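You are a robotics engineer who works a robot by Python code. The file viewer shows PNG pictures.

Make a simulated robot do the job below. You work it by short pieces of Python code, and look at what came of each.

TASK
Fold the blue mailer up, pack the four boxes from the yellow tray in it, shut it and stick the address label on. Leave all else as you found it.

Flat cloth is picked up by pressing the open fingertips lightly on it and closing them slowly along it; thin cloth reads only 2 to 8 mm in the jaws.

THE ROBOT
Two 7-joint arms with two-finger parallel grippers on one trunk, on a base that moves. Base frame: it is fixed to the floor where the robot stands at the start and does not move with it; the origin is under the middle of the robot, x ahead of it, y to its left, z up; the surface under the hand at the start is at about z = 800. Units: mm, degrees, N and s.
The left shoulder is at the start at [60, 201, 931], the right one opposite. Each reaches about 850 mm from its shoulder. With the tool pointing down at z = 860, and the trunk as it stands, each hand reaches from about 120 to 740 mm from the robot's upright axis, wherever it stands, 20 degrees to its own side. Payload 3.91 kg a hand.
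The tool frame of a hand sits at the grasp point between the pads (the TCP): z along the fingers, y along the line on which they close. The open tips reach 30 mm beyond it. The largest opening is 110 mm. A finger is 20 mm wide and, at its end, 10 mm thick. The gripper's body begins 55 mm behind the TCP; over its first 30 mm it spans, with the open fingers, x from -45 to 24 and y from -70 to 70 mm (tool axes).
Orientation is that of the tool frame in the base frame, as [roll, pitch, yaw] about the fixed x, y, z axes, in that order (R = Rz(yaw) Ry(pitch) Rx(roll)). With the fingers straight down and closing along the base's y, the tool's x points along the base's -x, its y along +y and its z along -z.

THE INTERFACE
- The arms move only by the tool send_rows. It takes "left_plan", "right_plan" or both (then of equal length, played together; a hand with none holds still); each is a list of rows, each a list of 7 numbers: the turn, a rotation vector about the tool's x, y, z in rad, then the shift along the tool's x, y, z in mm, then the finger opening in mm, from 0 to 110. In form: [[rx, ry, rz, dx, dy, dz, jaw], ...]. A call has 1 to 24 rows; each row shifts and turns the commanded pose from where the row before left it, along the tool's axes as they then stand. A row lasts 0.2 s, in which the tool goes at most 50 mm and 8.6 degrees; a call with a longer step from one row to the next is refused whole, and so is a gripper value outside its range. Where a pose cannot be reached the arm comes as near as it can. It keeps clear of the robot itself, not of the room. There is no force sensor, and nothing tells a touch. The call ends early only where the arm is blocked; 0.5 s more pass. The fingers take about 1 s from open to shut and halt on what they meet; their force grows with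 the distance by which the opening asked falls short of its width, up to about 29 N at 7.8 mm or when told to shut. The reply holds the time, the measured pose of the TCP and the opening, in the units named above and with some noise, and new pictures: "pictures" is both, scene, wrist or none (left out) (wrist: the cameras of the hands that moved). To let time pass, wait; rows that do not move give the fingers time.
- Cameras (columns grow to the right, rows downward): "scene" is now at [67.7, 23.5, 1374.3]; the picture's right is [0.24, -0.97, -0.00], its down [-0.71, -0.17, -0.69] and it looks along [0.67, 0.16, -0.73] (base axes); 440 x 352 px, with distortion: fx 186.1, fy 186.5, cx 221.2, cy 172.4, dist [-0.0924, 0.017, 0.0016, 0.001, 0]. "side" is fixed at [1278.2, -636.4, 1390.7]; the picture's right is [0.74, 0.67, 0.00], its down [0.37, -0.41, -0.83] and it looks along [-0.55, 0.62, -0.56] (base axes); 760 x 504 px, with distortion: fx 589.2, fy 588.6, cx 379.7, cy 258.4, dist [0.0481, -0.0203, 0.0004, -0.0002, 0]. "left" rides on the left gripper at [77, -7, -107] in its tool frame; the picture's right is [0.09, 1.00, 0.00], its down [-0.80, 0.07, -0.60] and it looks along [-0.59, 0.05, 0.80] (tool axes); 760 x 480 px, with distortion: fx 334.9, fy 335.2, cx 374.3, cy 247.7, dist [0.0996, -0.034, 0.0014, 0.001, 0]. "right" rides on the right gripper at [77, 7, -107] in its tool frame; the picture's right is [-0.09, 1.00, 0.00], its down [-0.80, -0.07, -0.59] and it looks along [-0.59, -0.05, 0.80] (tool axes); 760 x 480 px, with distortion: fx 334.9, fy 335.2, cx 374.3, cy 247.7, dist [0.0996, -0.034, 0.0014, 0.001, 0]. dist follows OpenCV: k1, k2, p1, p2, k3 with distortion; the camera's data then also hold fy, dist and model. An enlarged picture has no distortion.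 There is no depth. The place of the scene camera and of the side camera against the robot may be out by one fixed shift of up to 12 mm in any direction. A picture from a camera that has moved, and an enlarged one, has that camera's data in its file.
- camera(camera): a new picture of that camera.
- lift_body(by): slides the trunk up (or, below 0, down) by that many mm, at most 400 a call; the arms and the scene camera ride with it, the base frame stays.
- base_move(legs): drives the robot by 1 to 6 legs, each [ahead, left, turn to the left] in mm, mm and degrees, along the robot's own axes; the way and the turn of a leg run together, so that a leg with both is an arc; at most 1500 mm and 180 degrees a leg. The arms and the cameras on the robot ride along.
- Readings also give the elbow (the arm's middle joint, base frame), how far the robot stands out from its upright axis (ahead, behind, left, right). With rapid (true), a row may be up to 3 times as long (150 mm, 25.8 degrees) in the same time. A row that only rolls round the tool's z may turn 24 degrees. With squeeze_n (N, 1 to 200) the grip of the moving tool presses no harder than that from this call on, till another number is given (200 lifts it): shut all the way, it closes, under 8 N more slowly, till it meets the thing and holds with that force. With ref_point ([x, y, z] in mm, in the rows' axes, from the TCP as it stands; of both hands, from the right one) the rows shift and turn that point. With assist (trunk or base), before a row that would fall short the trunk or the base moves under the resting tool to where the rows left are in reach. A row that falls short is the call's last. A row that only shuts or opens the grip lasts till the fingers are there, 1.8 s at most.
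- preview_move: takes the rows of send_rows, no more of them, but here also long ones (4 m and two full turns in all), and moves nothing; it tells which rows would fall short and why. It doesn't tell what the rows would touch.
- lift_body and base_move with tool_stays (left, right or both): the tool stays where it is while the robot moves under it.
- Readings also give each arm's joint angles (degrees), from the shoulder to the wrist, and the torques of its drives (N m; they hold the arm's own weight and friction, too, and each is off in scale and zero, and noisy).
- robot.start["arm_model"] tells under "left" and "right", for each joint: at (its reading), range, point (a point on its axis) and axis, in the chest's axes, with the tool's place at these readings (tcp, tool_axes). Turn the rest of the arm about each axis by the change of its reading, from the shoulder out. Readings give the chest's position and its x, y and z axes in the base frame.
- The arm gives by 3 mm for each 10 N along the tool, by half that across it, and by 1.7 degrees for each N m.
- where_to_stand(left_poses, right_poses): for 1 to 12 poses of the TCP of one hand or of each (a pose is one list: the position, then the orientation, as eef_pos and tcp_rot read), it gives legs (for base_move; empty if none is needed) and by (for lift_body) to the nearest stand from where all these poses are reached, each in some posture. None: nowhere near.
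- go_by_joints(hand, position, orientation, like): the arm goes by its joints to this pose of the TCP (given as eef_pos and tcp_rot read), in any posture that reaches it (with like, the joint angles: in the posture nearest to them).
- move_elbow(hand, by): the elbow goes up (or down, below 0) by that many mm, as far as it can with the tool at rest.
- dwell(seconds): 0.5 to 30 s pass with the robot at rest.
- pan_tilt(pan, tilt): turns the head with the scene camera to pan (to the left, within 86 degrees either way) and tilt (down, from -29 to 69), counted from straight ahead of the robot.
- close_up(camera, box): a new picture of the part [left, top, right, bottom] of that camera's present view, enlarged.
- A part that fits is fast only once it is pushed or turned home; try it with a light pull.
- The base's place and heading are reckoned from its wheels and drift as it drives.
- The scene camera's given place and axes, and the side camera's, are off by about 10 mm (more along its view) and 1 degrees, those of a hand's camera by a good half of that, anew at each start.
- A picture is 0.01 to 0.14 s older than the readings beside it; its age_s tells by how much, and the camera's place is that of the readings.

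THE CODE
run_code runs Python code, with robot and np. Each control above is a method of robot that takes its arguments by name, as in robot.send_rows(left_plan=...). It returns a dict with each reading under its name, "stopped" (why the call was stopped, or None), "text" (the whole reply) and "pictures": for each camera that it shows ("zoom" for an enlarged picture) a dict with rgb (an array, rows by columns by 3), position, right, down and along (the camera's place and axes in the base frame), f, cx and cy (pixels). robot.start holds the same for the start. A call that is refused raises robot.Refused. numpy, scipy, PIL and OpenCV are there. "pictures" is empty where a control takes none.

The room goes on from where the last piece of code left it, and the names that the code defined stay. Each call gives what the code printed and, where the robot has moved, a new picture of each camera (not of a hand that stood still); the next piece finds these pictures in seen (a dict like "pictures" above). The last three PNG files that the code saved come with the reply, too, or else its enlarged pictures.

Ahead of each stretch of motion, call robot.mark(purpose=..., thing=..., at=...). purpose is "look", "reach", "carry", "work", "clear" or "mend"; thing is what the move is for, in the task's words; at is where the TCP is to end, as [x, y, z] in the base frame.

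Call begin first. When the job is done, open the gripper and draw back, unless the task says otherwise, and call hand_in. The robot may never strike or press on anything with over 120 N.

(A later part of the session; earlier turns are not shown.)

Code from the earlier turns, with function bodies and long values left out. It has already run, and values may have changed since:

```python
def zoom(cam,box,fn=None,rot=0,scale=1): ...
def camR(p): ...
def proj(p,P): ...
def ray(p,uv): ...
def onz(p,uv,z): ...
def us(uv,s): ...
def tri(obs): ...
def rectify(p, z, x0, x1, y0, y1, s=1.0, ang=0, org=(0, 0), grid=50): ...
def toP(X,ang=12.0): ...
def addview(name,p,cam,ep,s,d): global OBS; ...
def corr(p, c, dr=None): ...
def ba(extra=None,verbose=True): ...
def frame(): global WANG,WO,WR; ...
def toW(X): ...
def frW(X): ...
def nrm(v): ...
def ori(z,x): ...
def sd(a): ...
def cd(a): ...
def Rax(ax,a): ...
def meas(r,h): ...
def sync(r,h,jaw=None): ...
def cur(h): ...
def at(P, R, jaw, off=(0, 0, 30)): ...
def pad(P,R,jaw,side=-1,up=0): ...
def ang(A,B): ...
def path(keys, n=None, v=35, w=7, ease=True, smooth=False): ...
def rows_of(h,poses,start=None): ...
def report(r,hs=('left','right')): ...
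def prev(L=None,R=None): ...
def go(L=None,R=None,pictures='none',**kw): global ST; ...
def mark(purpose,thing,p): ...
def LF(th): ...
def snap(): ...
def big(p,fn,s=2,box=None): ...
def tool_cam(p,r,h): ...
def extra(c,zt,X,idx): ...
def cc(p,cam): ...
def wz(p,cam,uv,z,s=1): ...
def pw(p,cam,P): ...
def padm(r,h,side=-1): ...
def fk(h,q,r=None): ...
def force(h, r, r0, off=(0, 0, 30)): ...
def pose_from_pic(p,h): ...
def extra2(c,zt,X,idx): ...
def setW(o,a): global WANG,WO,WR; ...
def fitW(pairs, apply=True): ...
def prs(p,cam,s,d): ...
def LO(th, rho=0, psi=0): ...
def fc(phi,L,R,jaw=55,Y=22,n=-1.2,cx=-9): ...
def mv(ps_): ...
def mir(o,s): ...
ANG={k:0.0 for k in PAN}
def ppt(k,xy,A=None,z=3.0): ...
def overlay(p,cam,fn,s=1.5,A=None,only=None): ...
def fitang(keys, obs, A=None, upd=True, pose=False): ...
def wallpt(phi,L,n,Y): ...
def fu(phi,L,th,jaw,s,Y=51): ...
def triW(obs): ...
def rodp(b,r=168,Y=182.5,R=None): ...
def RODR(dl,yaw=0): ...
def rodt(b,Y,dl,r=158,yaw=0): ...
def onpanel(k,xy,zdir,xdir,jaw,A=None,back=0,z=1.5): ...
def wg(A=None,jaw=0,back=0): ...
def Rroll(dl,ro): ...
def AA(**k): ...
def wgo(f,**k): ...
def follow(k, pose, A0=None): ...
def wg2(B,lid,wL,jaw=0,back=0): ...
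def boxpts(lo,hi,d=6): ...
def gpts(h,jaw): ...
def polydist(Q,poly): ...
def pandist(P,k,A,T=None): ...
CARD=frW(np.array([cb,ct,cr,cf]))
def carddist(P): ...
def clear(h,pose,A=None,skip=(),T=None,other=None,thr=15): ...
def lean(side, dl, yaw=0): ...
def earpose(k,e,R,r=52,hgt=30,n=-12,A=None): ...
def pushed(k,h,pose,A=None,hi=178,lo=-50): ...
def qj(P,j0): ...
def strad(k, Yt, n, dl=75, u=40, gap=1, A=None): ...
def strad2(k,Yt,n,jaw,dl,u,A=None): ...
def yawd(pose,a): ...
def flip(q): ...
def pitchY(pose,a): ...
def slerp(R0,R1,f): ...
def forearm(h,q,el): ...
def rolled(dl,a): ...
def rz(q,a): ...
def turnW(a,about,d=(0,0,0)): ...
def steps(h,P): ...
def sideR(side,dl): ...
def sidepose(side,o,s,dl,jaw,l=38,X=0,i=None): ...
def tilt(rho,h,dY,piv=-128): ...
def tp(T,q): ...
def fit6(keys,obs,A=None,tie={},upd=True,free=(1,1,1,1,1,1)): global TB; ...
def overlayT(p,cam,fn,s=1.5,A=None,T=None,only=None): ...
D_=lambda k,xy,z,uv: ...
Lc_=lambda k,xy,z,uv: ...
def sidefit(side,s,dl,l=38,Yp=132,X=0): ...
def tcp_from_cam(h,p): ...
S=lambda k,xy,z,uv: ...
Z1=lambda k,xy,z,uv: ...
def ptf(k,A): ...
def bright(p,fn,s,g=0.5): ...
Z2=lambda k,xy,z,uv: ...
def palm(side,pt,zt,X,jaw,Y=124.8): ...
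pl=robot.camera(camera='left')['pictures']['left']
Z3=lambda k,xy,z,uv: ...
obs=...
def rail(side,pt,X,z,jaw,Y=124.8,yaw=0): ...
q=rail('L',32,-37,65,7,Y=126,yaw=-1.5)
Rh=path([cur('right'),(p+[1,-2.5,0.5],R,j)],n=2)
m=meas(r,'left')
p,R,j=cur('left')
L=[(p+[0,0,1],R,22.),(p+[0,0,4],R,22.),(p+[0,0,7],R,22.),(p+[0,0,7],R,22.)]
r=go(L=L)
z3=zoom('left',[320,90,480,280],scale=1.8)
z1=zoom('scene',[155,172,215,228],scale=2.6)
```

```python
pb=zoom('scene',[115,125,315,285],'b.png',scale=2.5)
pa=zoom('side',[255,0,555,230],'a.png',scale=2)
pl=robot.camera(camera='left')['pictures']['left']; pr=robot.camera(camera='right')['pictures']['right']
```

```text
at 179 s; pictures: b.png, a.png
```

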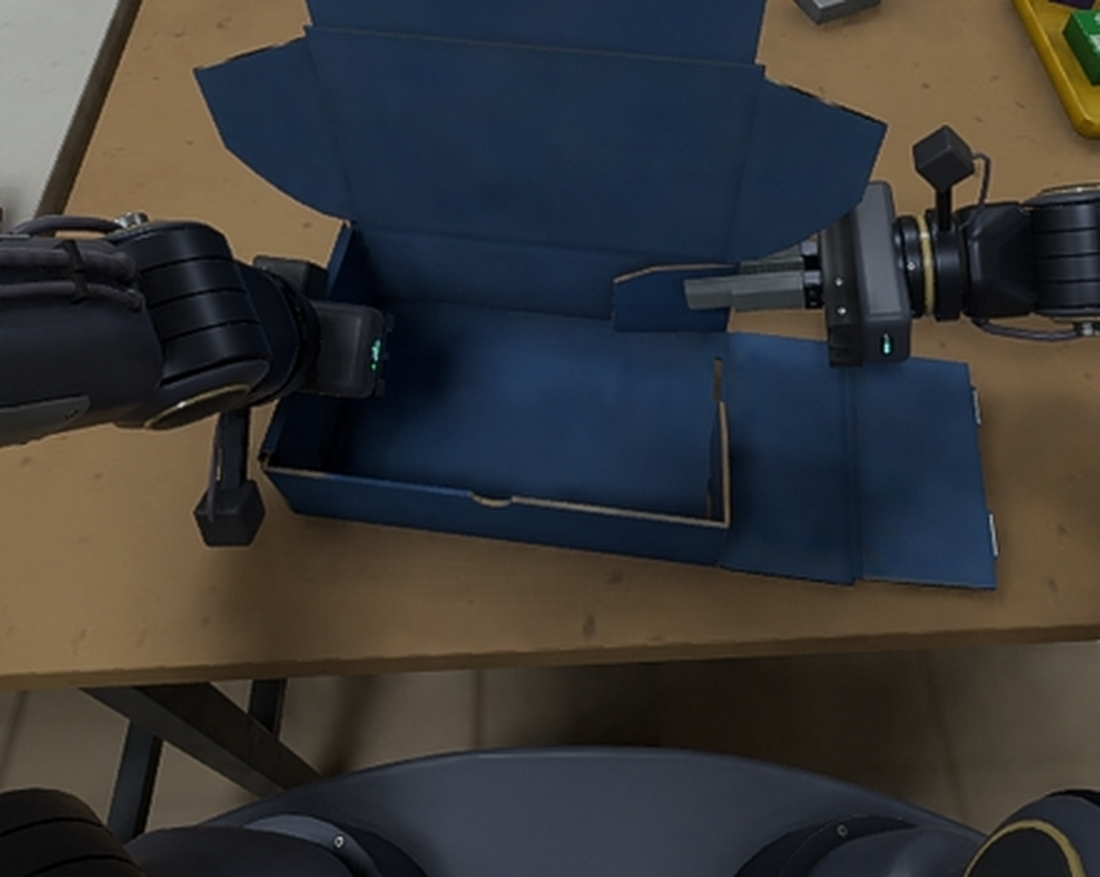

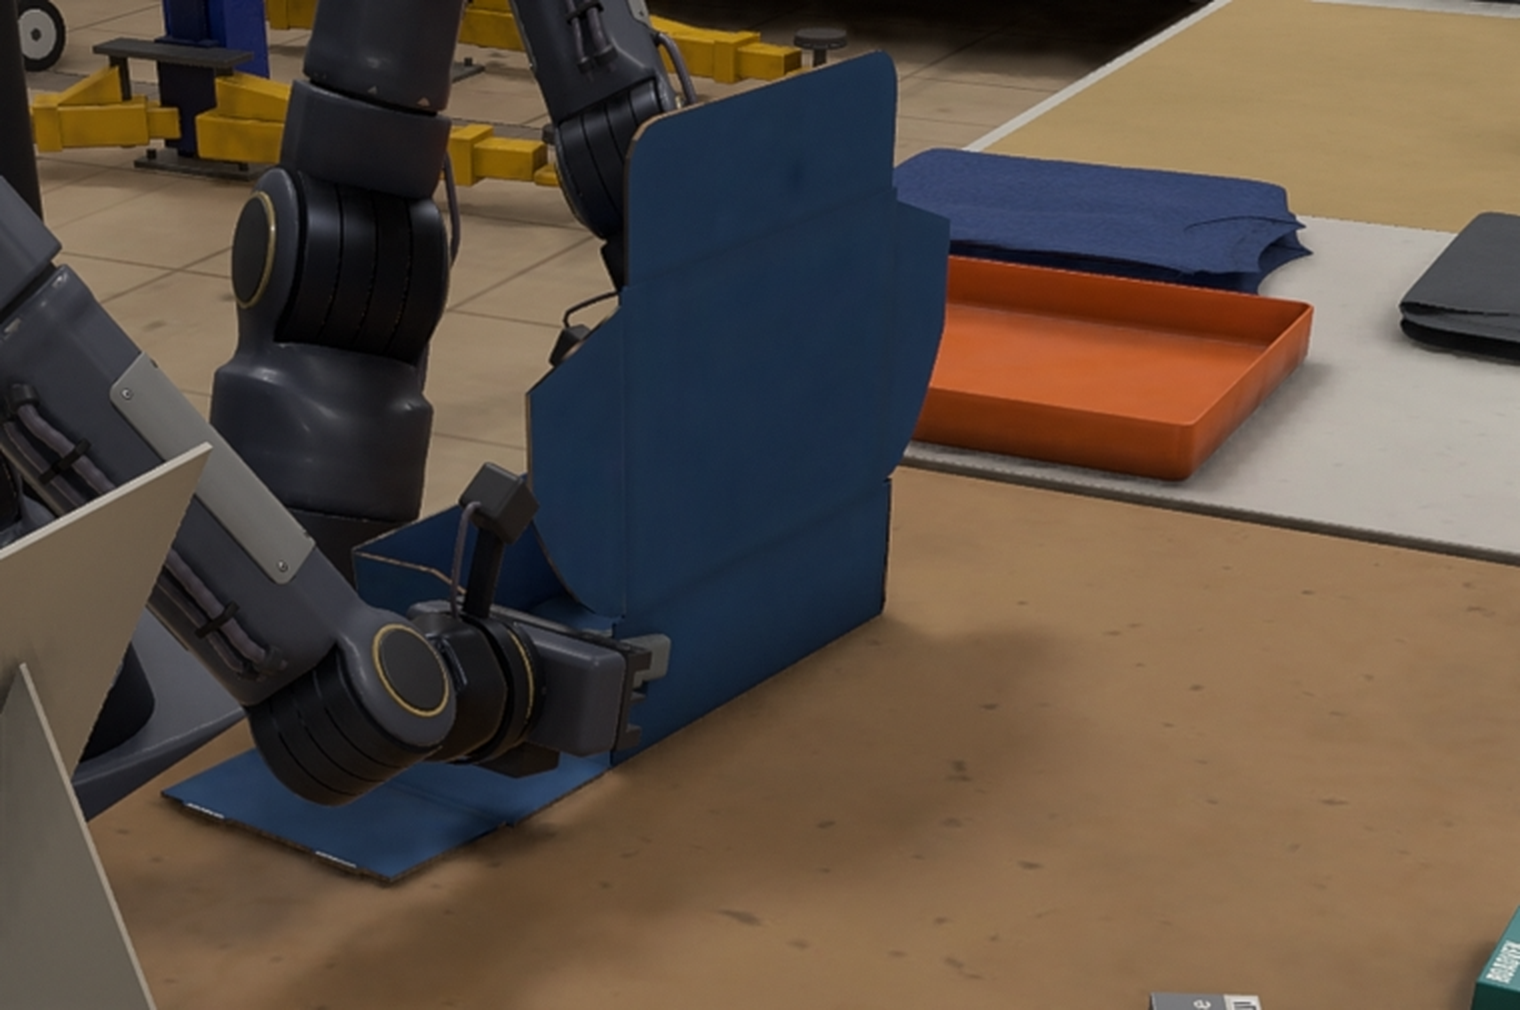

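```python
ANG.update(oL=89.3,sL=88,iL=92.7)
obs=[S('iR',(-75.4,-286.2),3,(996,587)),S('iR',(75.4,-286.2),3,(966,365)),S('oR',(-82.6,-205.5),3,(854,584)),S('F',(-157.7,-125.5),1.5,(727,525)),S('F',(-157.7,125.5),1.5,(267,468)),S('base',(-84,128),0,(295,513)),S('eFR',(-140,-202),1.5,(722,403)),
S('wL',(286.4,184.2),3,(195,70)),S('wR',(286.4,-184.2),3,(886,126)),S('lid',(317.5,117.6),3,(304,27)),S('lid',(317.5,-117.6),3,(764,66)),S('B',(158,122),3,(352,221)),
D_('iR',(-75.4,-286.2),3,(162,794)),D_('iR',(75.4,-286.2),3,(392,880)),D_('F',(-157.7,-125.5),1.5,(354,552)),D_('wL',(286.4,184.2),0,(950,221)),D_('lid',(317.5,-117.6),0,(622,288)),D_('lid',(317.5,117.6),0,(897,188)),D_('B',(158,122),0,(889,480)),D_('base',(84,128),0,(883,612)),D_('wR',(286.4,-184.2),1.5,(529,393))]
y=fit6(['B','lid','F','eFR','oR','wL','wR'],obs,free=(1,1,0,0,0,1))
report(r)
print(toW(CARD))
```

```text
{'B': 88.8, 'lid': 1.3, 'F': 86.6, 'eFR': 93.8, 'oR': 0.3, 'wL': 5.4, 'wR': 0.7} xyz,rpy [ 4.1 -0.2  0.   0.   0.  -1. ] 
res [0.4 0.7 0.6 1.  1.5 1.8 0.3 1.6 1.1 1.7 1.9 2.2 0.3 0.4 0.1 0.8 2.9 0.9 3.2 1.7 2.4]
left tcp [  7.4 124.6  46.2] err [ 3.3  0.5 -0.8] rot err [ 0.3 -2.  -0.1] jaw 21.5 q [-34  10 -20 136 -63  20  59] tau [-2.  -5.   1.  -4.  -0.3 -0.3 -0. ]
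right tcp [  81.8 -123.8   60.6] err [ 1.2  1.2 -0.3] rot err [-0.2  0.   0.1] jaw 5.9 q [ 28  37  16 111  56  60  39] tau [ -3.9 -11.4   3.7  -2.5   0.4   0.8   0.1]
t 179.1 chest z 931.0 stopped None
[[  -3.2 -467.6    0. ]
 [ 138.8 -433.   264.6]
 [  61.4 -868.6    0. ]
 [ 175.2 -421.4    0. ]]
at 179 s; pictures: none, as the robot has not moved
```

```python
gL=palm('L',10,14,12,0,Y=125.2)
La=path([cur('left'),(gL[0],gL[1],20.)],n=4,ease=False)+[gL]*3
A=AA()
SB=[(94.5,3,6,78,50),(95,10,13.5,78,50),(99,22,26,77,50),(111,33,38,74,50),(130,38,44,69,49),(150,38,46,62,50)]
KR=[strad2('eBR',Yt,n,j,dl,u,A) for Yt,n,j,dl,u in SB]
print(KR[0][0],meas(r,'right')[0])
Rr=path([cur('right')]+KR[1:],n=7,smooth=True,ease=False)
Rr=[(cur('right')[0],cur('right')[1],Rr[0][2])]+[(a[0],a[1],b[2]) for a,b in zip(Rr,Rr[1:]+[Rr[-1]])]
RS=sideR('R',50); RA=KR[-1][1]; print(ang(RA,RS))
u1=at((52,-178,78),slerp(RA,RS,.2),36); u2=at((28,-208,106),slerp(RA,RS,.55),16); u3=at((6,-228,110),slerp(RA,RS,.88),0); u4=at((0,-236,88),RS,0)
Rt=path([Rr[-1],u1,u2,u3,u4],w=7.9,smooth=True,ease=False)
nT=len(Rt); f1=(1-np.cos(np.pi*np.clip(np.arange(1,nT+1)/(nT-2),0,1)))/2; f2=(1-np.cos(np.pi*np.clip((np.arange(1,nT+1)-3)/(nT-3),0,1)))/2
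TT=[tilt(-10.5*b,2*min(1,4*a),80*a,piv=129.5) for a,b in zip(f1,f2)]
Lt=[tp(T,gL) for T in TT]
A=AA(eBR=98)
for q in Rr[3:]: print(np.round(q[0]+30*q[1][:,2]),round(q[2]),clear('right',q,A,[('f-','eBR'),('f+','B')],thr=10),forearm('right',q,np.array([-80,-440,350.])))
for q,T in zip(Rt,TT): print(np.round(q[0]+30*q[1][:,2]),round(q[2]),clear('right',q,A,T=T,thr=22),forearm('right',q,np.array([-120,-440,370.])))
Lall=La+[gL]*len(Rr)+Lt; Rall=[cur('right')]*len(La)+Rr+Rt
print(len(Lall),steps('left',Lall),steps('right',Rall)); prev(L=Lall,R=Rall)
```

```text
[  82.2 -123.8   57.8] [  81.8 -123.8   60.6]
91.62721782311094
[  68. -113.   52.] 43 [(4.1, 'f+', 'eBR')] 50.0
[  66. -124.   51.] 45 [(3.6, 'f+', 'eBR')] 45.8
[  66. -134.   51.] 46 [(6.0, 'f+', 'eBR')] 42.5
[  66. -143.   51.] 46 [(38.3, 'wrist', 'card')] 40.3
[  67. -150.   52.] 46 [(35.2, 'wrist', 'card')] 39.1
[  61. -163.   64.] 42 [(19.7, 'f+', 'wR'), (25.4, 'wrist', 'card')] 32.1
[  54. -174.   74.] 38 [(19.3, 'wrist', 'card'), (20.0, 'f+', 'wR')] 26.0
[  48. -183.   83.] 33 [(18.2, 'wrist', 'card')] 24.2
[  43. -191.   92.] 28 [(18.7, 'wrist', 'card')] 25.6
[  37. -198.   99.] 24 [(23.3, 'wrist', 'card')] 29.4
[  31. -204.  104.] 19 [(27.9, 'wrist', 'card')] 34.5
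[  26. -210.  107.] 14 [(33.9, 'wrist', 'card')] 40.2
[  20. -215.  108.] 9 [] 46.9
[  14. -220.  110.] 4 [] 54.3
[   9. -225.  110.] 1 [] 61.6
[   4. -230.  107.] 0 [] 67.1
[  -0. -236.   88.] 0 [] 65.5
27 (np.float64(4.3), np.float64(13.4)) (np.float64(7.6), np.float64(19.8))
preview 27 every row is in reach
at 179 s; pictures: scene, side
```

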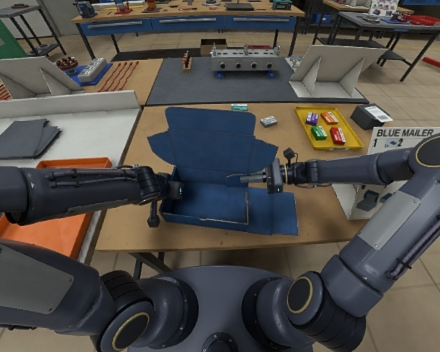

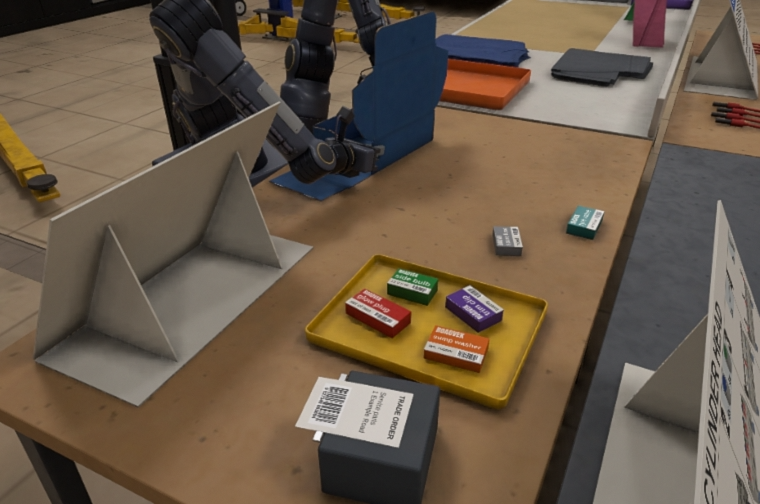

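```python
Rr2=qj(Rr[:-1],0)
mark('reach','left side wall of the blue mailer',gL[0])
r=go(L=La)
mark('clear','rear right ear of the blue mailer',Rr2[-1][0])
r=go(R=Rr2)
pb=zoom('scene',[115,125,315,285],'b.png',scale=2.5)
pr=robot.camera(camera='right')['pictures']['right']
```

```text
left tcp [  9.5 125.   41.7] err [ 2.7 -0.2 -1.8] rot err [-0.1 -1.9 -0.2] jaw 9.1 q [-23  15 -11 123 -30  38  27] tau [-2.1 -7.   0.4 -3.6 -0.3  0.3  0.1]
right tcp [  80.8 -123.4   62.2] err [0.1 1.6 1.3] rot err [-0.2  0.   0.1] jaw 5.9 q [ 27  37  16 112  56  60  39] tau [ -2.2 -11.4   2.2  -3.2   0.3   0.3   0.1]
t 181.2 chest z 931.0 stopped None
left tcp [  9.1 125.5  41.7] err [ 2.3  0.3 -1.8] rot err [-0.  -1.9 -0.2] jaw 9.1 q [-23  15 -11 123 -30  38  27] tau [-2.7 -6.6  1.6 -4.3  0.1  0.2 -0.1]
right tcp [  67.1 -167.9   63.1] err [ 0.7  1.9 -0.7] rot err [ 0.1  0.2 -0.3] jaw 46.3 q [ 27  27  11 115  49  58  46] tau [ -3.3 -10.2   3.   -3.1   0.7   0.7   0.1]
t 184.2 chest z 931.0 stopped None
at 184 s; pictures: scene, right, left, side, b.png
```

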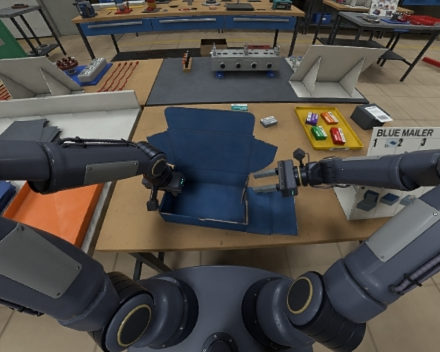

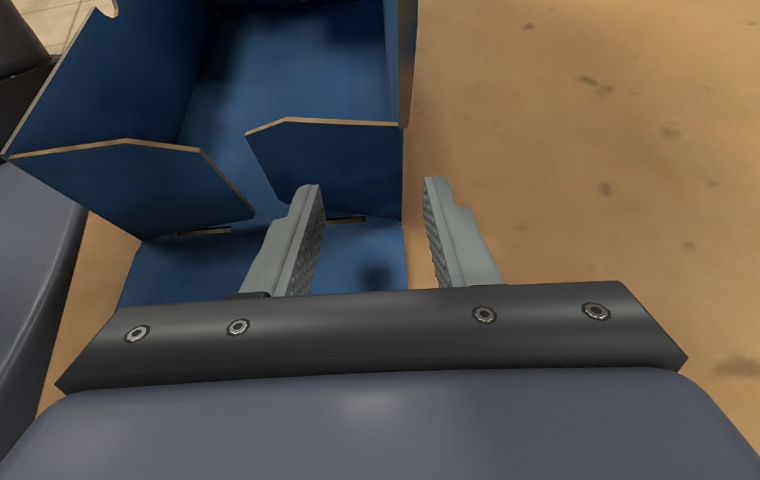

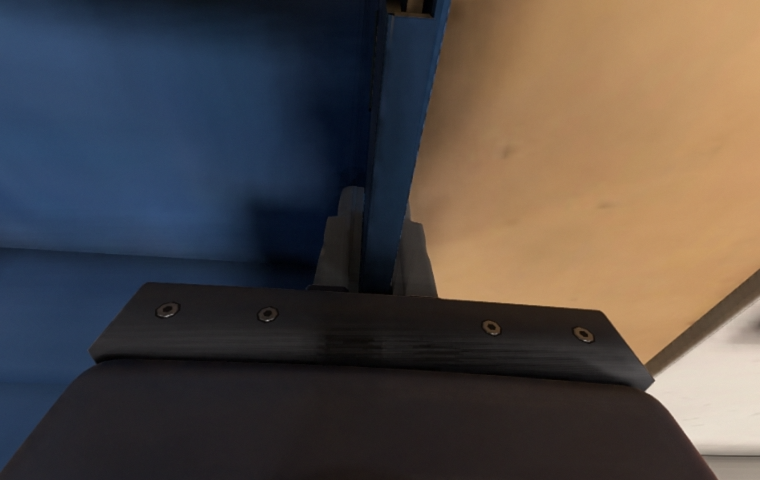

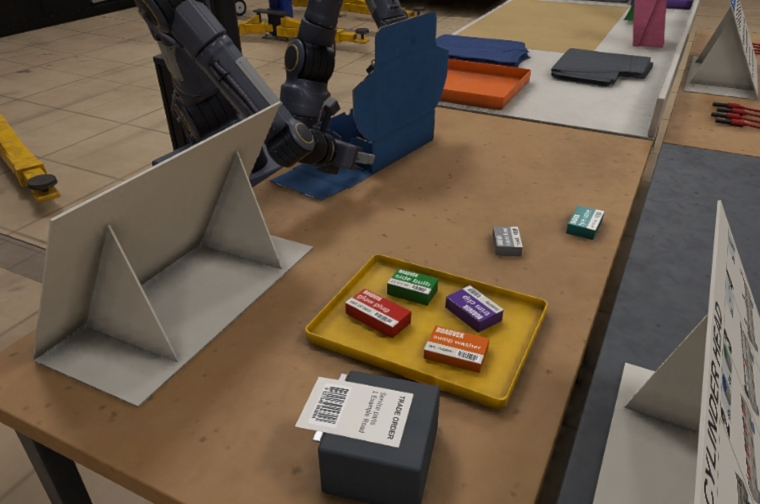

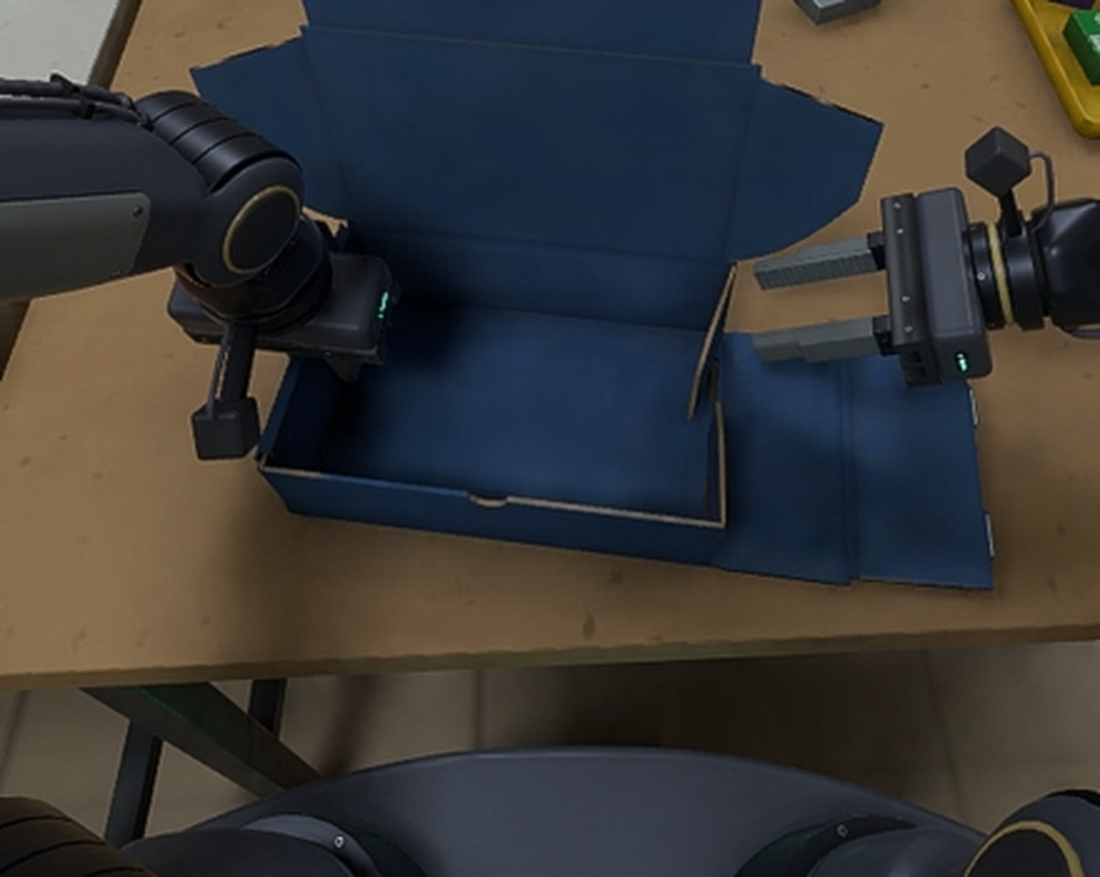

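```python
sync(r,'left',0.); sync(r,'right',46.)
Rc_=lambda k,xy,z,uv:(pr,'right',1,k,xy,z,uv)
obs=[S('iR',(-75.4,-286.2),3,(992,588)),S('oR',(-82.6,-205.5),3,(850,584)),S('F',(-157.7,-125.5),1.5,(723,525)),S('F',(-157.7,125.5),1.5,(263,468)),S('base',(-84,128),0,(291,513)),S('eFR',(-140,-202),1.5,(718,403)),S('eBR',(140,-202),1.5,(690,418)),
S('wL',(286.4,184.2),3,(191,70)),S('wR',(286.4,-184.2),3,(882,126)),S('lid',(317.5,117.6),3,(300,27)),S('lid',(317.5,-117.6),3,(760,66)),
Rc_('eBR',(140,-202),1.5,(247,134)),Rc_('eBR',(152.2,-177.3),1.5,(286,119)),Rc_('eBR',(155.5,-126),1.5,(399,124)),Rc_('eFR',(-140,-202),1.5,(200,150)),Rc_('eFR',(-152.2,-177.3),1.5,(127,141)),Rc_('base',(82.5,-128),3,(402,221)),Rc_('base',(-82.5,-128),3,(141,240))]
y=fit6(['B','lid','F','eFR','eBR'],obs,A=AA(eBR=104),free=(1,1,0,0,0,1))
gL=cur('left'); RA=cur('right')[1]
u1=at((46,-163,76),slerp(RA,RS,.2),36); u2=at((22,-196,104),slerp(RA,RS,.55),16); u3=at((4,-224,110),slerp(RA,RS,.88),0); u4=at((0,-236,88),RS,0)
Rt=path([cur('right'),u1,u2,u3,u4],w=7.9,smooth=True,ease=False)
nT=len(Rt); f1=(1-np.cos(np.pi*np.clip(np.arange(1,nT+1)/(nT-3),0,1)))/2; f2=(1-np.cos(np.pi*np.clip((np.arange(1,nT+1)-3)/(nT-3),0,1)))/2
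TT=[tilt(-10.5*b,2*min(1,4*a),80*a,piv=129.5) for a,b in zip(f1,f2)]
Lt=[tp(T,gL) for T in TT]
for q,T in zip(Rt,TT): print(np.round(q[0]+30*q[1][:,2]),round(q[2]),clear('right',q,T=T,thr=22),forearm('right',q,np.array([-120,-440,370.])))
print(steps('left',Lt),steps('right',Rt)); prev(L=Lt,R=Rt)
```

```text
{'B': 89.5, 'lid': -0.4, 'F': 85.7, 'eFR': 93.5, 'eBR': 103.9} xyz,rpy [ 0.9  2.4  0.   0.   0.  -0.2] 
res [ 0.7  1.   0.3  1.9  0.6  0.2 16.5  0.6  0.4  0.5  0.5  0.9  0.5  1.7  0.6  1.   0.7  3.3]
[  57. -151.   62.] 42 [(14.7, 'f+', 'wR'), (20.4, 'f+', 'B'), (20.9, 'f+', 'eBR'), (34.0, 'wrist', 'card')] 40.4
[  49. -160.   72.] 38 [(14.4, 'f+', 'wR'), (31.2, 'wrist', 'card')] 37.4
[  42. -168.   81.] 33 [(29.1, 'wrist', 'card')] 36.0
[  36. -176.   89.] 28 [(30.3, 'wrist', 'card')] 36.5
[  30. -184.   96.] 24 [(31.8, 'wrist', 'card')] 38.6
[  25. -191.  102.] 19 [(36.0, 'wrist', 'card')] 42.1
[  20. -199.  105.] 14 [(39.6, 'wrist', 'card')] 46.6
[  15. -206.  107.] 9 [] 52.2
[  10. -213.  109.] 4 [] 58.6
[   6. -220.  110.] 1 [] 64.9
[   3. -228.  107.] 0 [] 69.4
[  -0. -236.   88.] 0 [] 66.8
(np.float64(1.8), np.float64(14.6)) (np.float64(7.7), np.float64(20.4))
preview 12 every row is in reach
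at 184 s; pictures: scene, side
```

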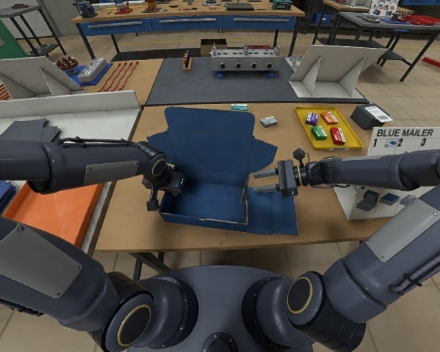

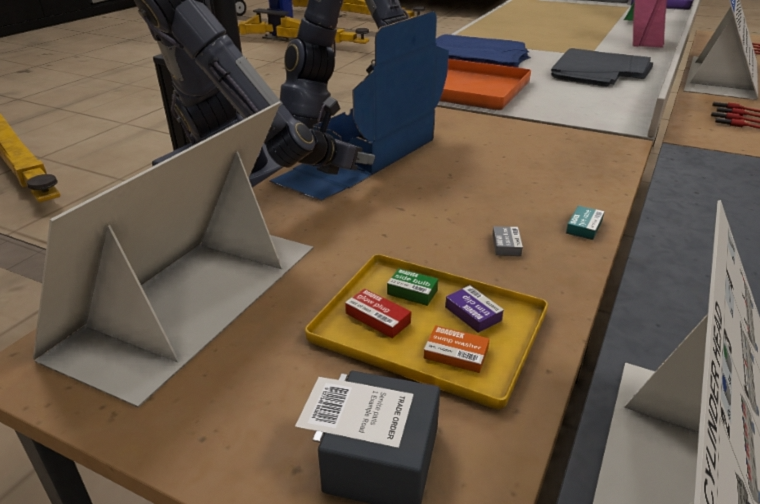

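```python
mark('work','right side wall of the blue mailer',Rt[-1][0])
r=go(L=Lt,R=qj(Rt,46))
pb=zoom('scene',[95,115,315,295],'b.png',scale=2.5)
pa=zoom('side',[255,0,555,230],'a.png',scale=2)
pr=robot.camera(camera='right')['pictures']['right']
overlayT(pb,'scene','b.png',2.5,T=TT[-1]); overlayT(pa,'side','a.png',2,T=TT[-1])
```

```text
left tcp [  9.4 212.1  44.1] err [ 1.7  1.2 -0.1] rot err [ 0.1 -0.1  0.1] jaw 9.1 q [ -1  11 -10 118  -7  39 -12] tau [-3.4 -8.7  2.  -4.8  0.2 -0.1  0.1]
right tcp [   0.7 -257.8  107.2] err [ 0.7  1.2 -0.1] rot err [-0.5 -0.   0.5] jaw 0.0 q [ 37   4  12 120  30  67 -34] tau [-1.5 -6.7  2.  -4.7  0.6  0.6  0.2]
t 187.9 chest z 931.0 stopped None
at 188 s; pictures: scene, right, left, side, b.png, a.png
```

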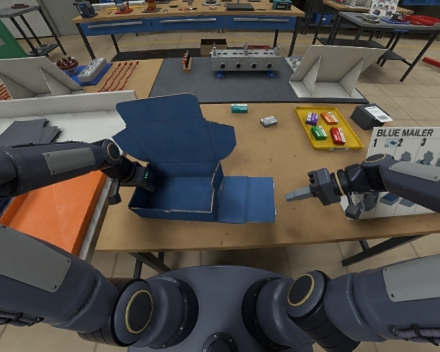

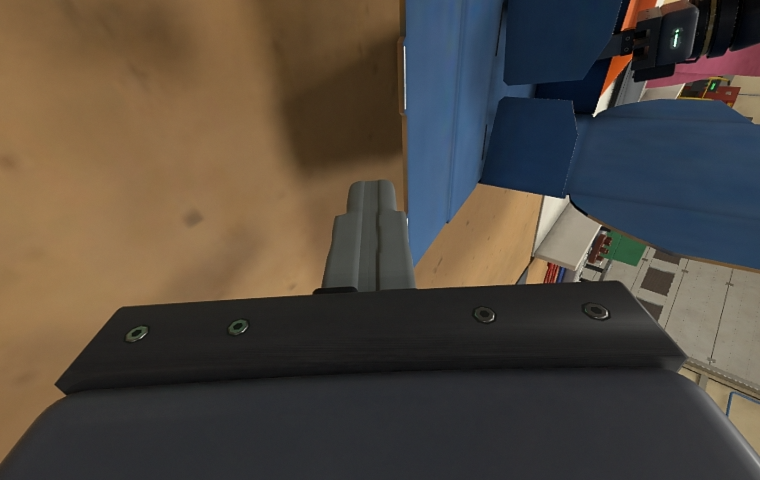

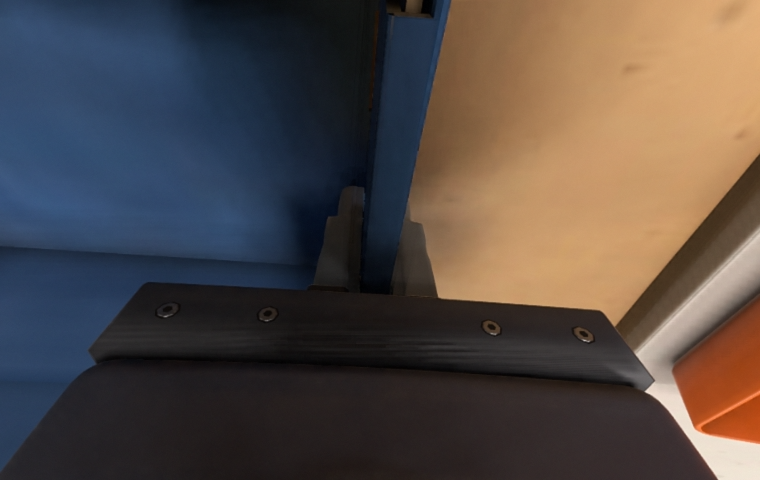

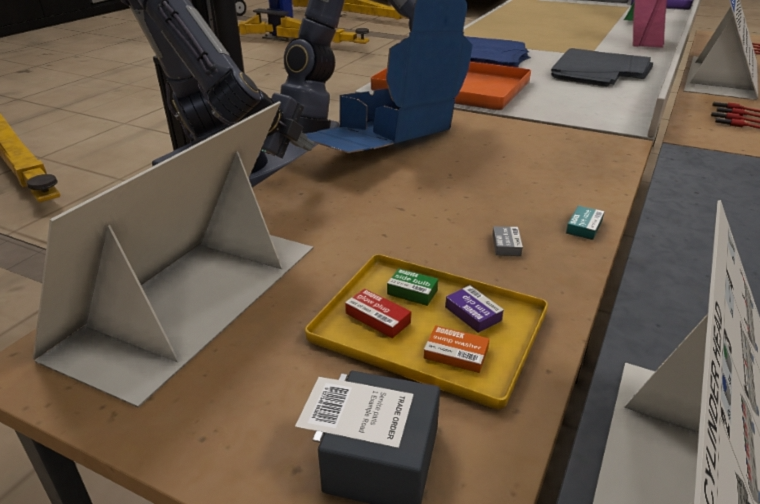

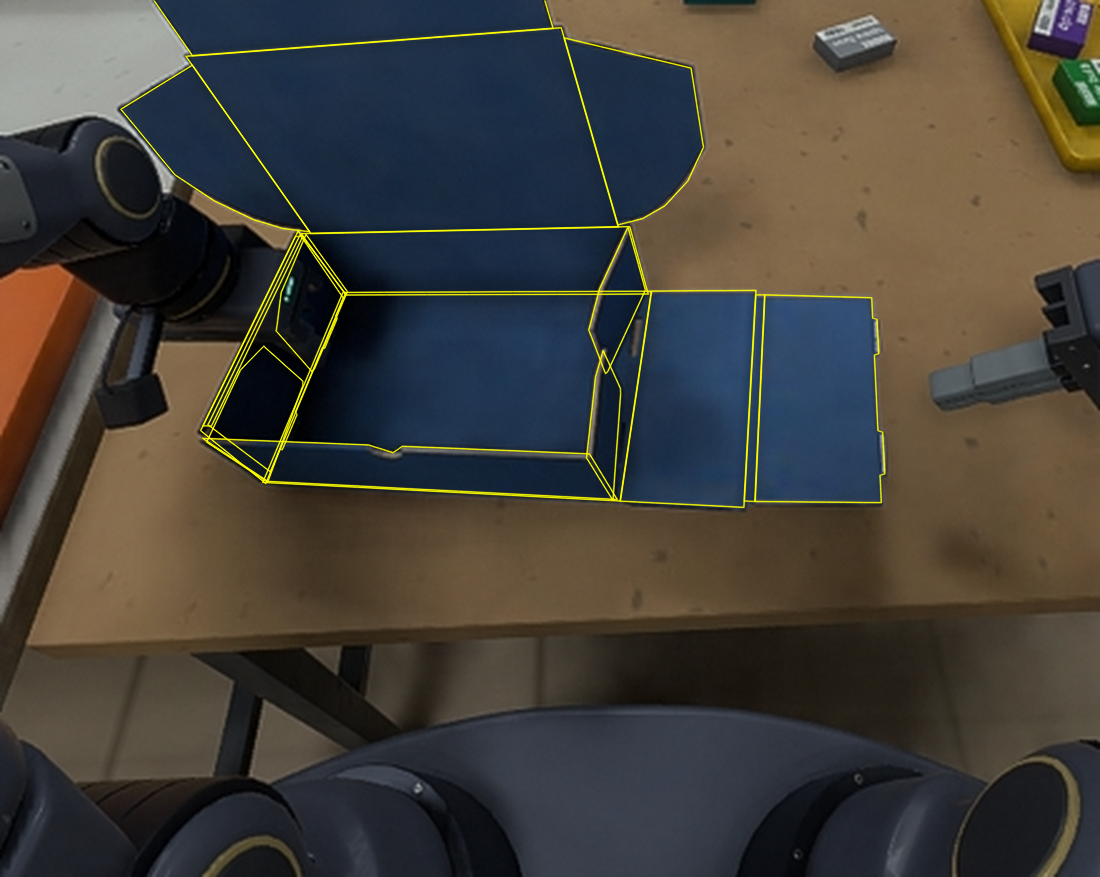

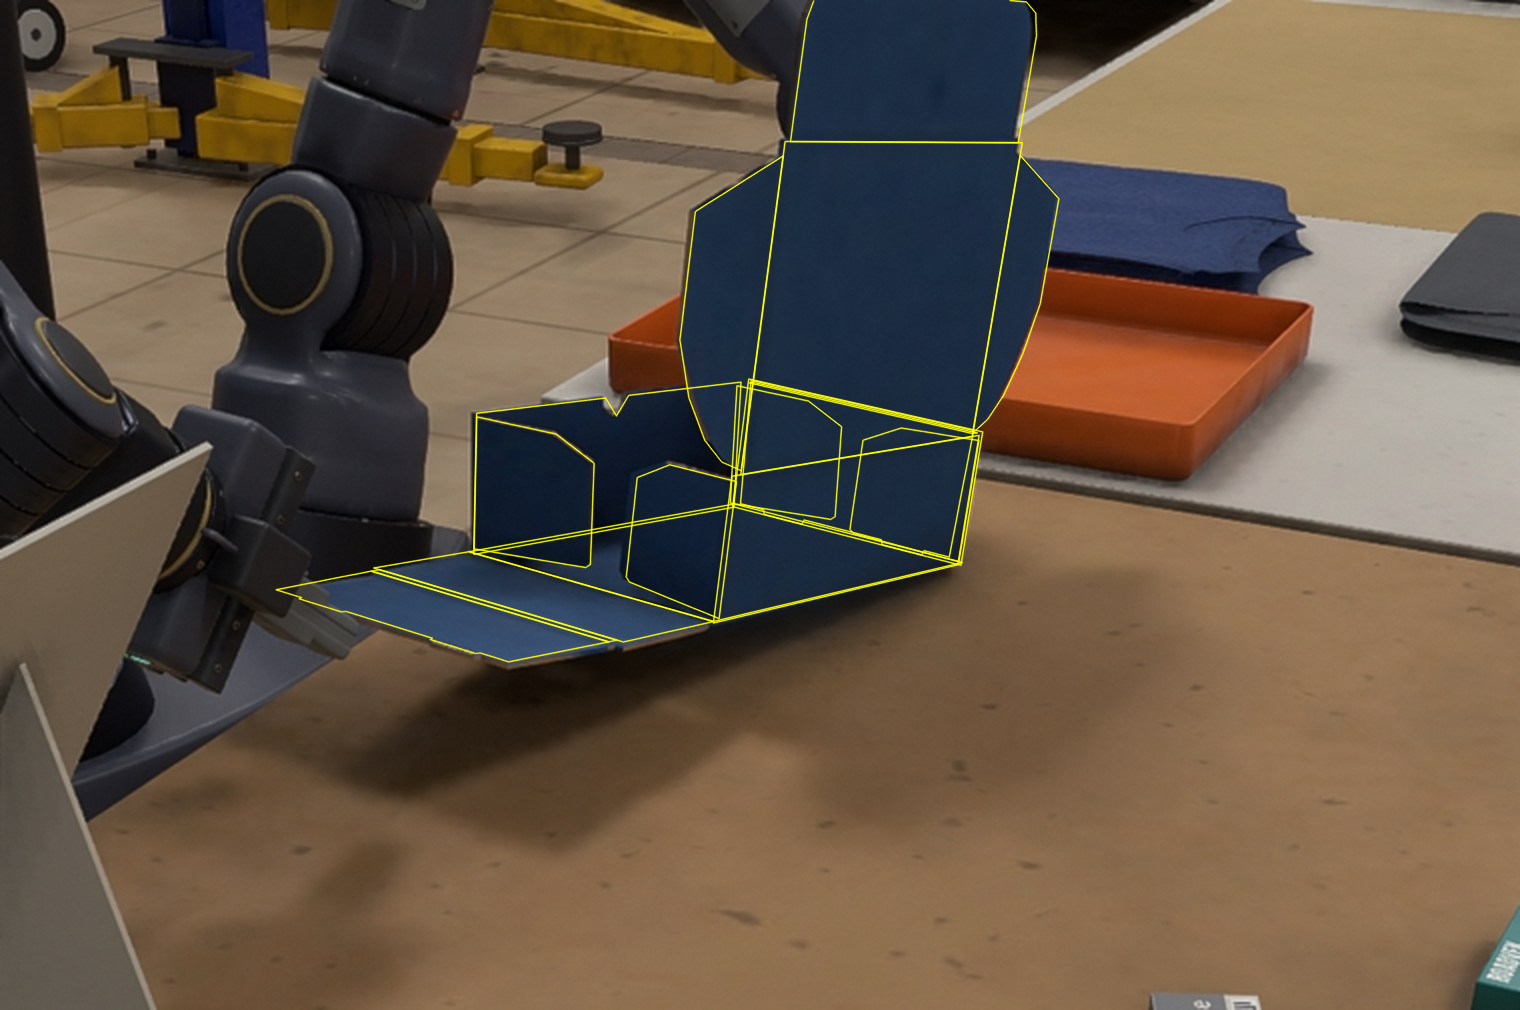

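```python
setW(frW([1,81,0]),WANG)
gL=(gL[0]+[-1,-1,0],gL[1],0.)
q1,_=sidepose('R',23,8,50,0,37)
v1=at((0,-298,56),RS,0); v2=at((0,-256,28),RS,0); v3=at((0,-243,30),RS,0)
Ra=path([cur('right'),v1,v2,v3],n=6,smooth=True,ease=False)
Rb=path([v3,q1],n=6,ease=False)
fs=np.r_[np.ones(5),(1+np.cos(np.pi*np.arange(1,8)/7))/2]
Lt=[tp(tilt(-10.5*f,2*f-2.5*(1-f),0,piv=129.5),gL) for f in fs]
SS=[(42,10,50,0,37),(60,12,49,12,37),(76,15,45,34,37),(87,20,40,52,37)]
K1=[sidepose('R',o,s_,dl,j,l)[0] for o,s_,dl,j,l in SS]
Rc=path([q1]+K1,n=10,smooth=True,ease=False)
Rc=[(a[0],a[1],b[2]) for a,b in zip(Rc,Rc[1:]+[Rc[-1]])]
P=qj(Ra+Rb+Rc,0)
for q in P: print(np.round(q[0]+30*q[1][:,2]),end=' ')
print(Lt[0][0],cur('left')[0],steps('right',P)); prev(L=Lt,R=P)
mark('work','right side wall of the blue mailer',P[-1][0])
r=go(L=Lt,R=P)
pa=zoom('side',[275,0,535,200],'a.png',scale=2)
pb=zoom('scene',[105,135,285,275],'b.png',scale=2.5)
pr=robot.camera(camera='right')['pictures']['right']
```

```text
[  -0. -310.   72.] [  -0. -300.   59.] [   0. -289.   46.] [   0. -275.   35.] [   0. -259.   28.] [   0. -243.   30.] [   0. -242.   33.] [   0. -241.   35.] [   0. -240.   38.] [   0. -239.   41.] [   0. -238.   44.] [   0. -237.   46.] [   0. -231.   59.] [   0. -223.   70.] [   0. -214.   79.] [   0. -204.   88.] [   0. -193.   95.] [   0. -181.  100.] [   0. -169.  101.] [   0. -156.  102.] [   0. -145.   99.] [   0. -134.   95.] [  6.7 129.9  44.3] [  6.7 129.9  44.2] (np.float64(2.7), np.float64(18.2))
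preview 22 every row is in reach
left tcp [  8.  123.7  42.2] err [1.3 1.6 3. ] rot err [ 0.2 -0.1  0.1] jaw 9.1 q [-12  12 -14 121 -26  37   9] tau [-2.8 -6.3  1.6 -2.9  0.1 -0.4  0.1]
right tcp [   0.1 -152.1  117.3] err [ 0.1  0.8 -0.5] rot err [-0.1 -0.4  0.4] jaw 51.7 q [  5  12  24 122  20  38  10] tau [-3.  -5.5  2.9 -5.3  0.6 -0.   0.2]
t 192.8 chest z 931.0 stopped None
at 193 s; pictures: scene, right, left, side, a.png, b.png
```

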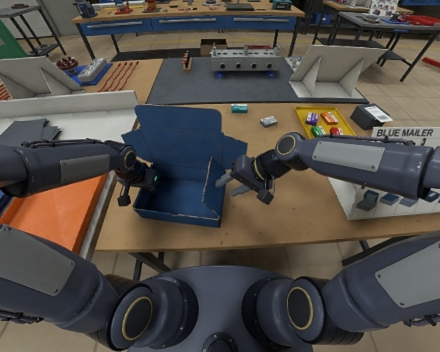

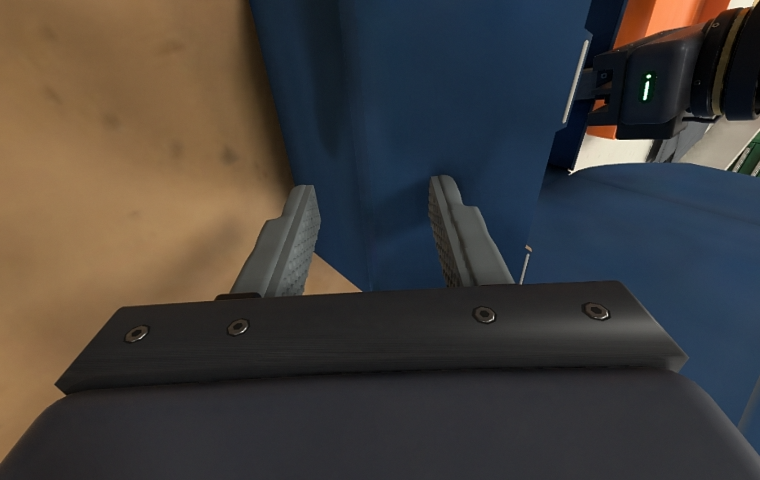

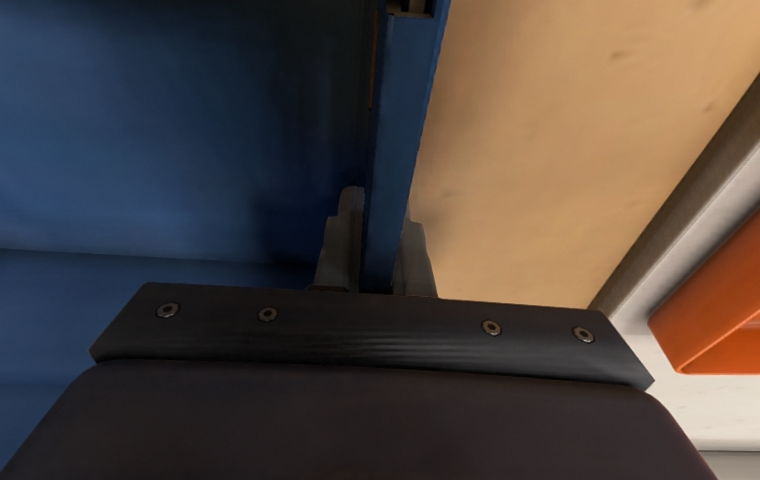

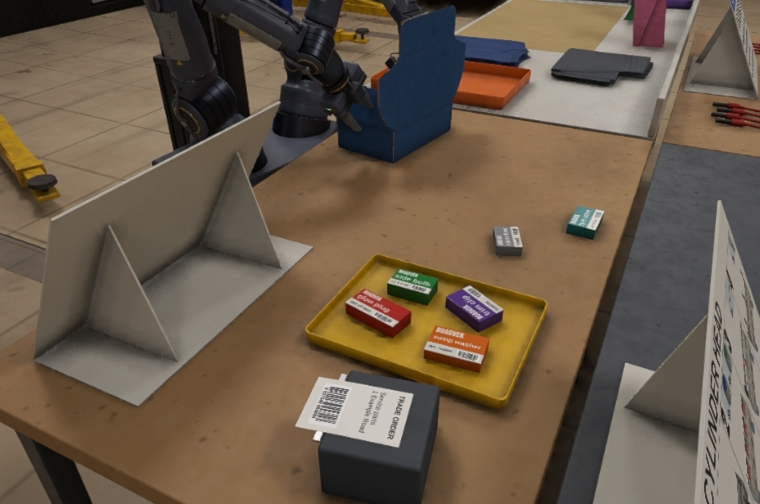

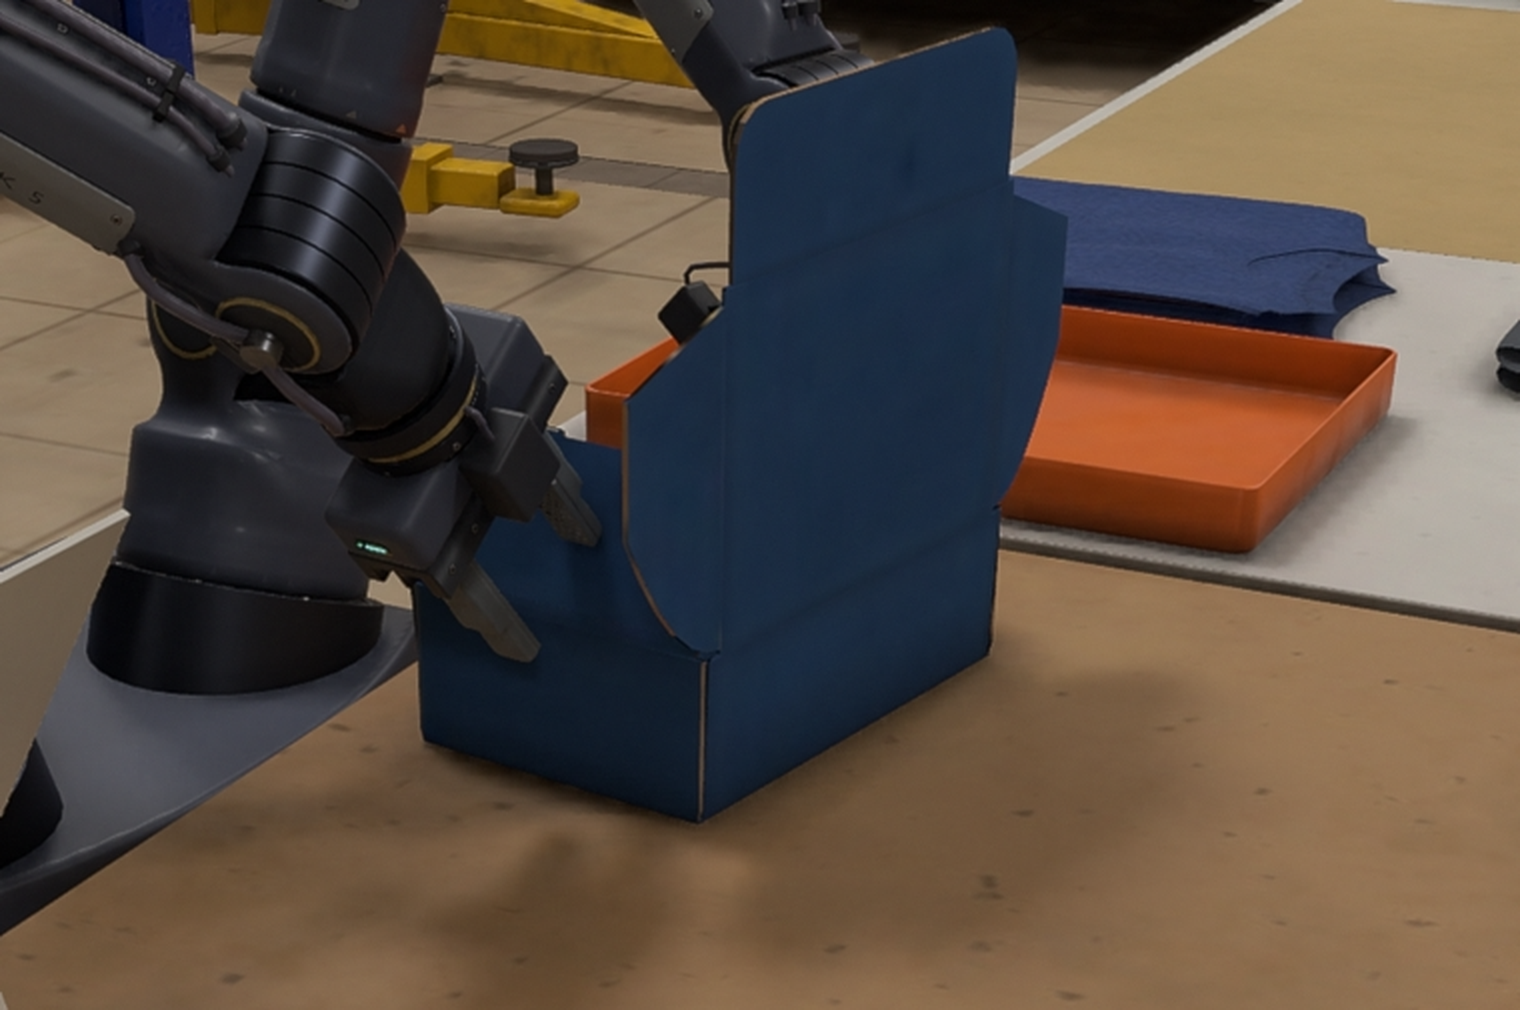

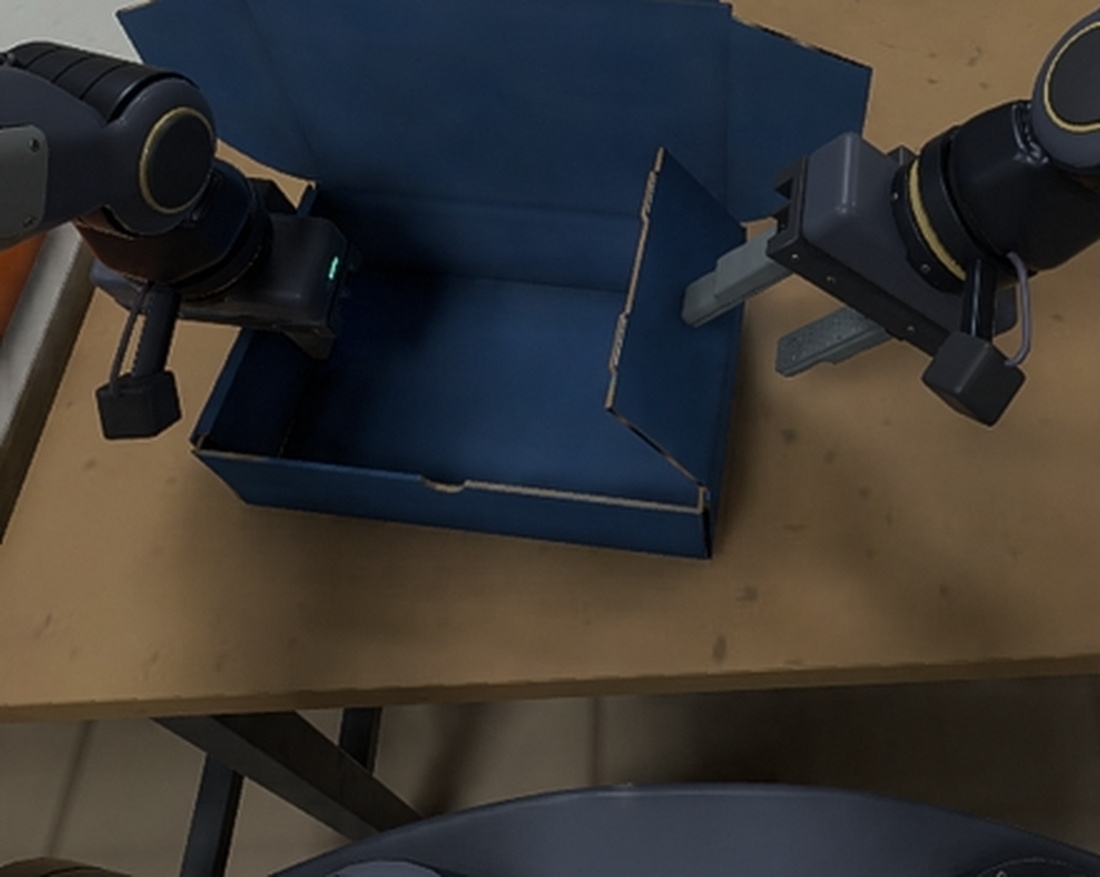

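```python
obs=[S('iR',(75.4,-286.2),1.5,(662,149)),S('iR',(-75.4,-286.2),1.5,(609,408)),S('F',(-157.7,-125.5),1.5,(702,511)),S('F',(-157.7,125.5),1.5,(197,451)),S('base',(-84,128),0,(245,502)),S('base',(-84,-129),0,(711,557)),S('wL',(286.4,184.2),3,(117,13)),S('wR',(286.4,-184.2),3,(871,69)),S('B',(158,122),3,(316,183)),
D_('base',(83,-129),0,(701,822)),D_('base',(-83,-129),0,(424,741)),D_('base',(84,128),0,(991,652)),D_('wL',(286.4,184.2),0,(1068,218)),D_('lid',(317.5,-117.6),0,(726,288)),D_('lid',(317.5,117.6),0,(1013,181)),D_('B',(158,122),0,(999,507)),D_('wR',(286.4,-184.2),1.5,(627,402)),D_('oR',(82.6,-205.5),0,(700,662)),
Rc_('iR',(-57,-289),0,(591,33)),Rc_('iR',(-29,-289),0,(567,124)),Rc_('iR',(29,-289),0,(532,247))]
y=fit6(['B','lid','F','oR','sR'],obs,A=AA(oR=89,sR=17,iR=17),tie={'iR':'sR'},free=(1,1,0,0,0,1))
m=meas(r,'right'); R_,t_=ptf('iR',ANG); print('f tip in panel',(m[0]+m[1]@[0,m[2]/2+5,28]-t_)@R_, m[0])
K2=[sidepose('R',90,25,37,52,37)[0],sidefit('R',35,31,38,135.5),sidefit('R',45,23,39,131.5),sidefit('R',56,15,40,130.5),sidefit('R',66,9,41,130),sidefit('R',75,4,42,129.5),sidefit('R',83,1.5,43,129.5),sidefit('R',90,0,43,129.5)]
for q in K2: print(np.round(q[0]),round(q[2],1),np.round(q[0]+q[1]@[0,q[2]/2,30]),np.round(q[0]+q[1]@[0,-q[2]/2,30]))
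```

```text
{'B': 88.5, 'lid': 1.8, 'F': 86.6, 'oR': 91.8, 'sR': 15.9} xyz,rpy [-1.3 -0.3  0.   0.   0.   0.5] 
res [1.7 2.  0.6 1.5 2.5 2.7 2.1 2.4 2.  1.6 1.3 2.  0.5 2.  0.8 2.9 1.7 2.8 1.2 2.  2.8]
f tip in panel [   0.  -244.8   -4.2] [  -0.1 -151.8  117.3]
[   0. -141.  115.] 52.0 [   0. -102.  107.] [   0. -144.   75.]
[   0. -130.  110.] 49.8 [  0. -93.  97.] [   0. -135.   72.]
[   0. -121.  103.] 48.3 [  0. -87.  85.] [   0. -131.   66.]
[   0. -116.   92.] 46.2 [  0. -86.  69.] [   0. -130.   57.]
[   0. -115.   81.] 40.5 [  0. -90.  55.] [   0. -130.   49.]
[   0. -116.   72.] 31.3 [  0. -98.  43.] [   0. -130.   41.]
[   0. -120.   64.] 20.7 [   0. -109.   35.] [   0. -130.   34.]
[   0. -125.   61.] 9.5 [   0. -120.   31.] [   0. -130.   31.]
at 193 s; pictures: none, as the robot has not moved
```

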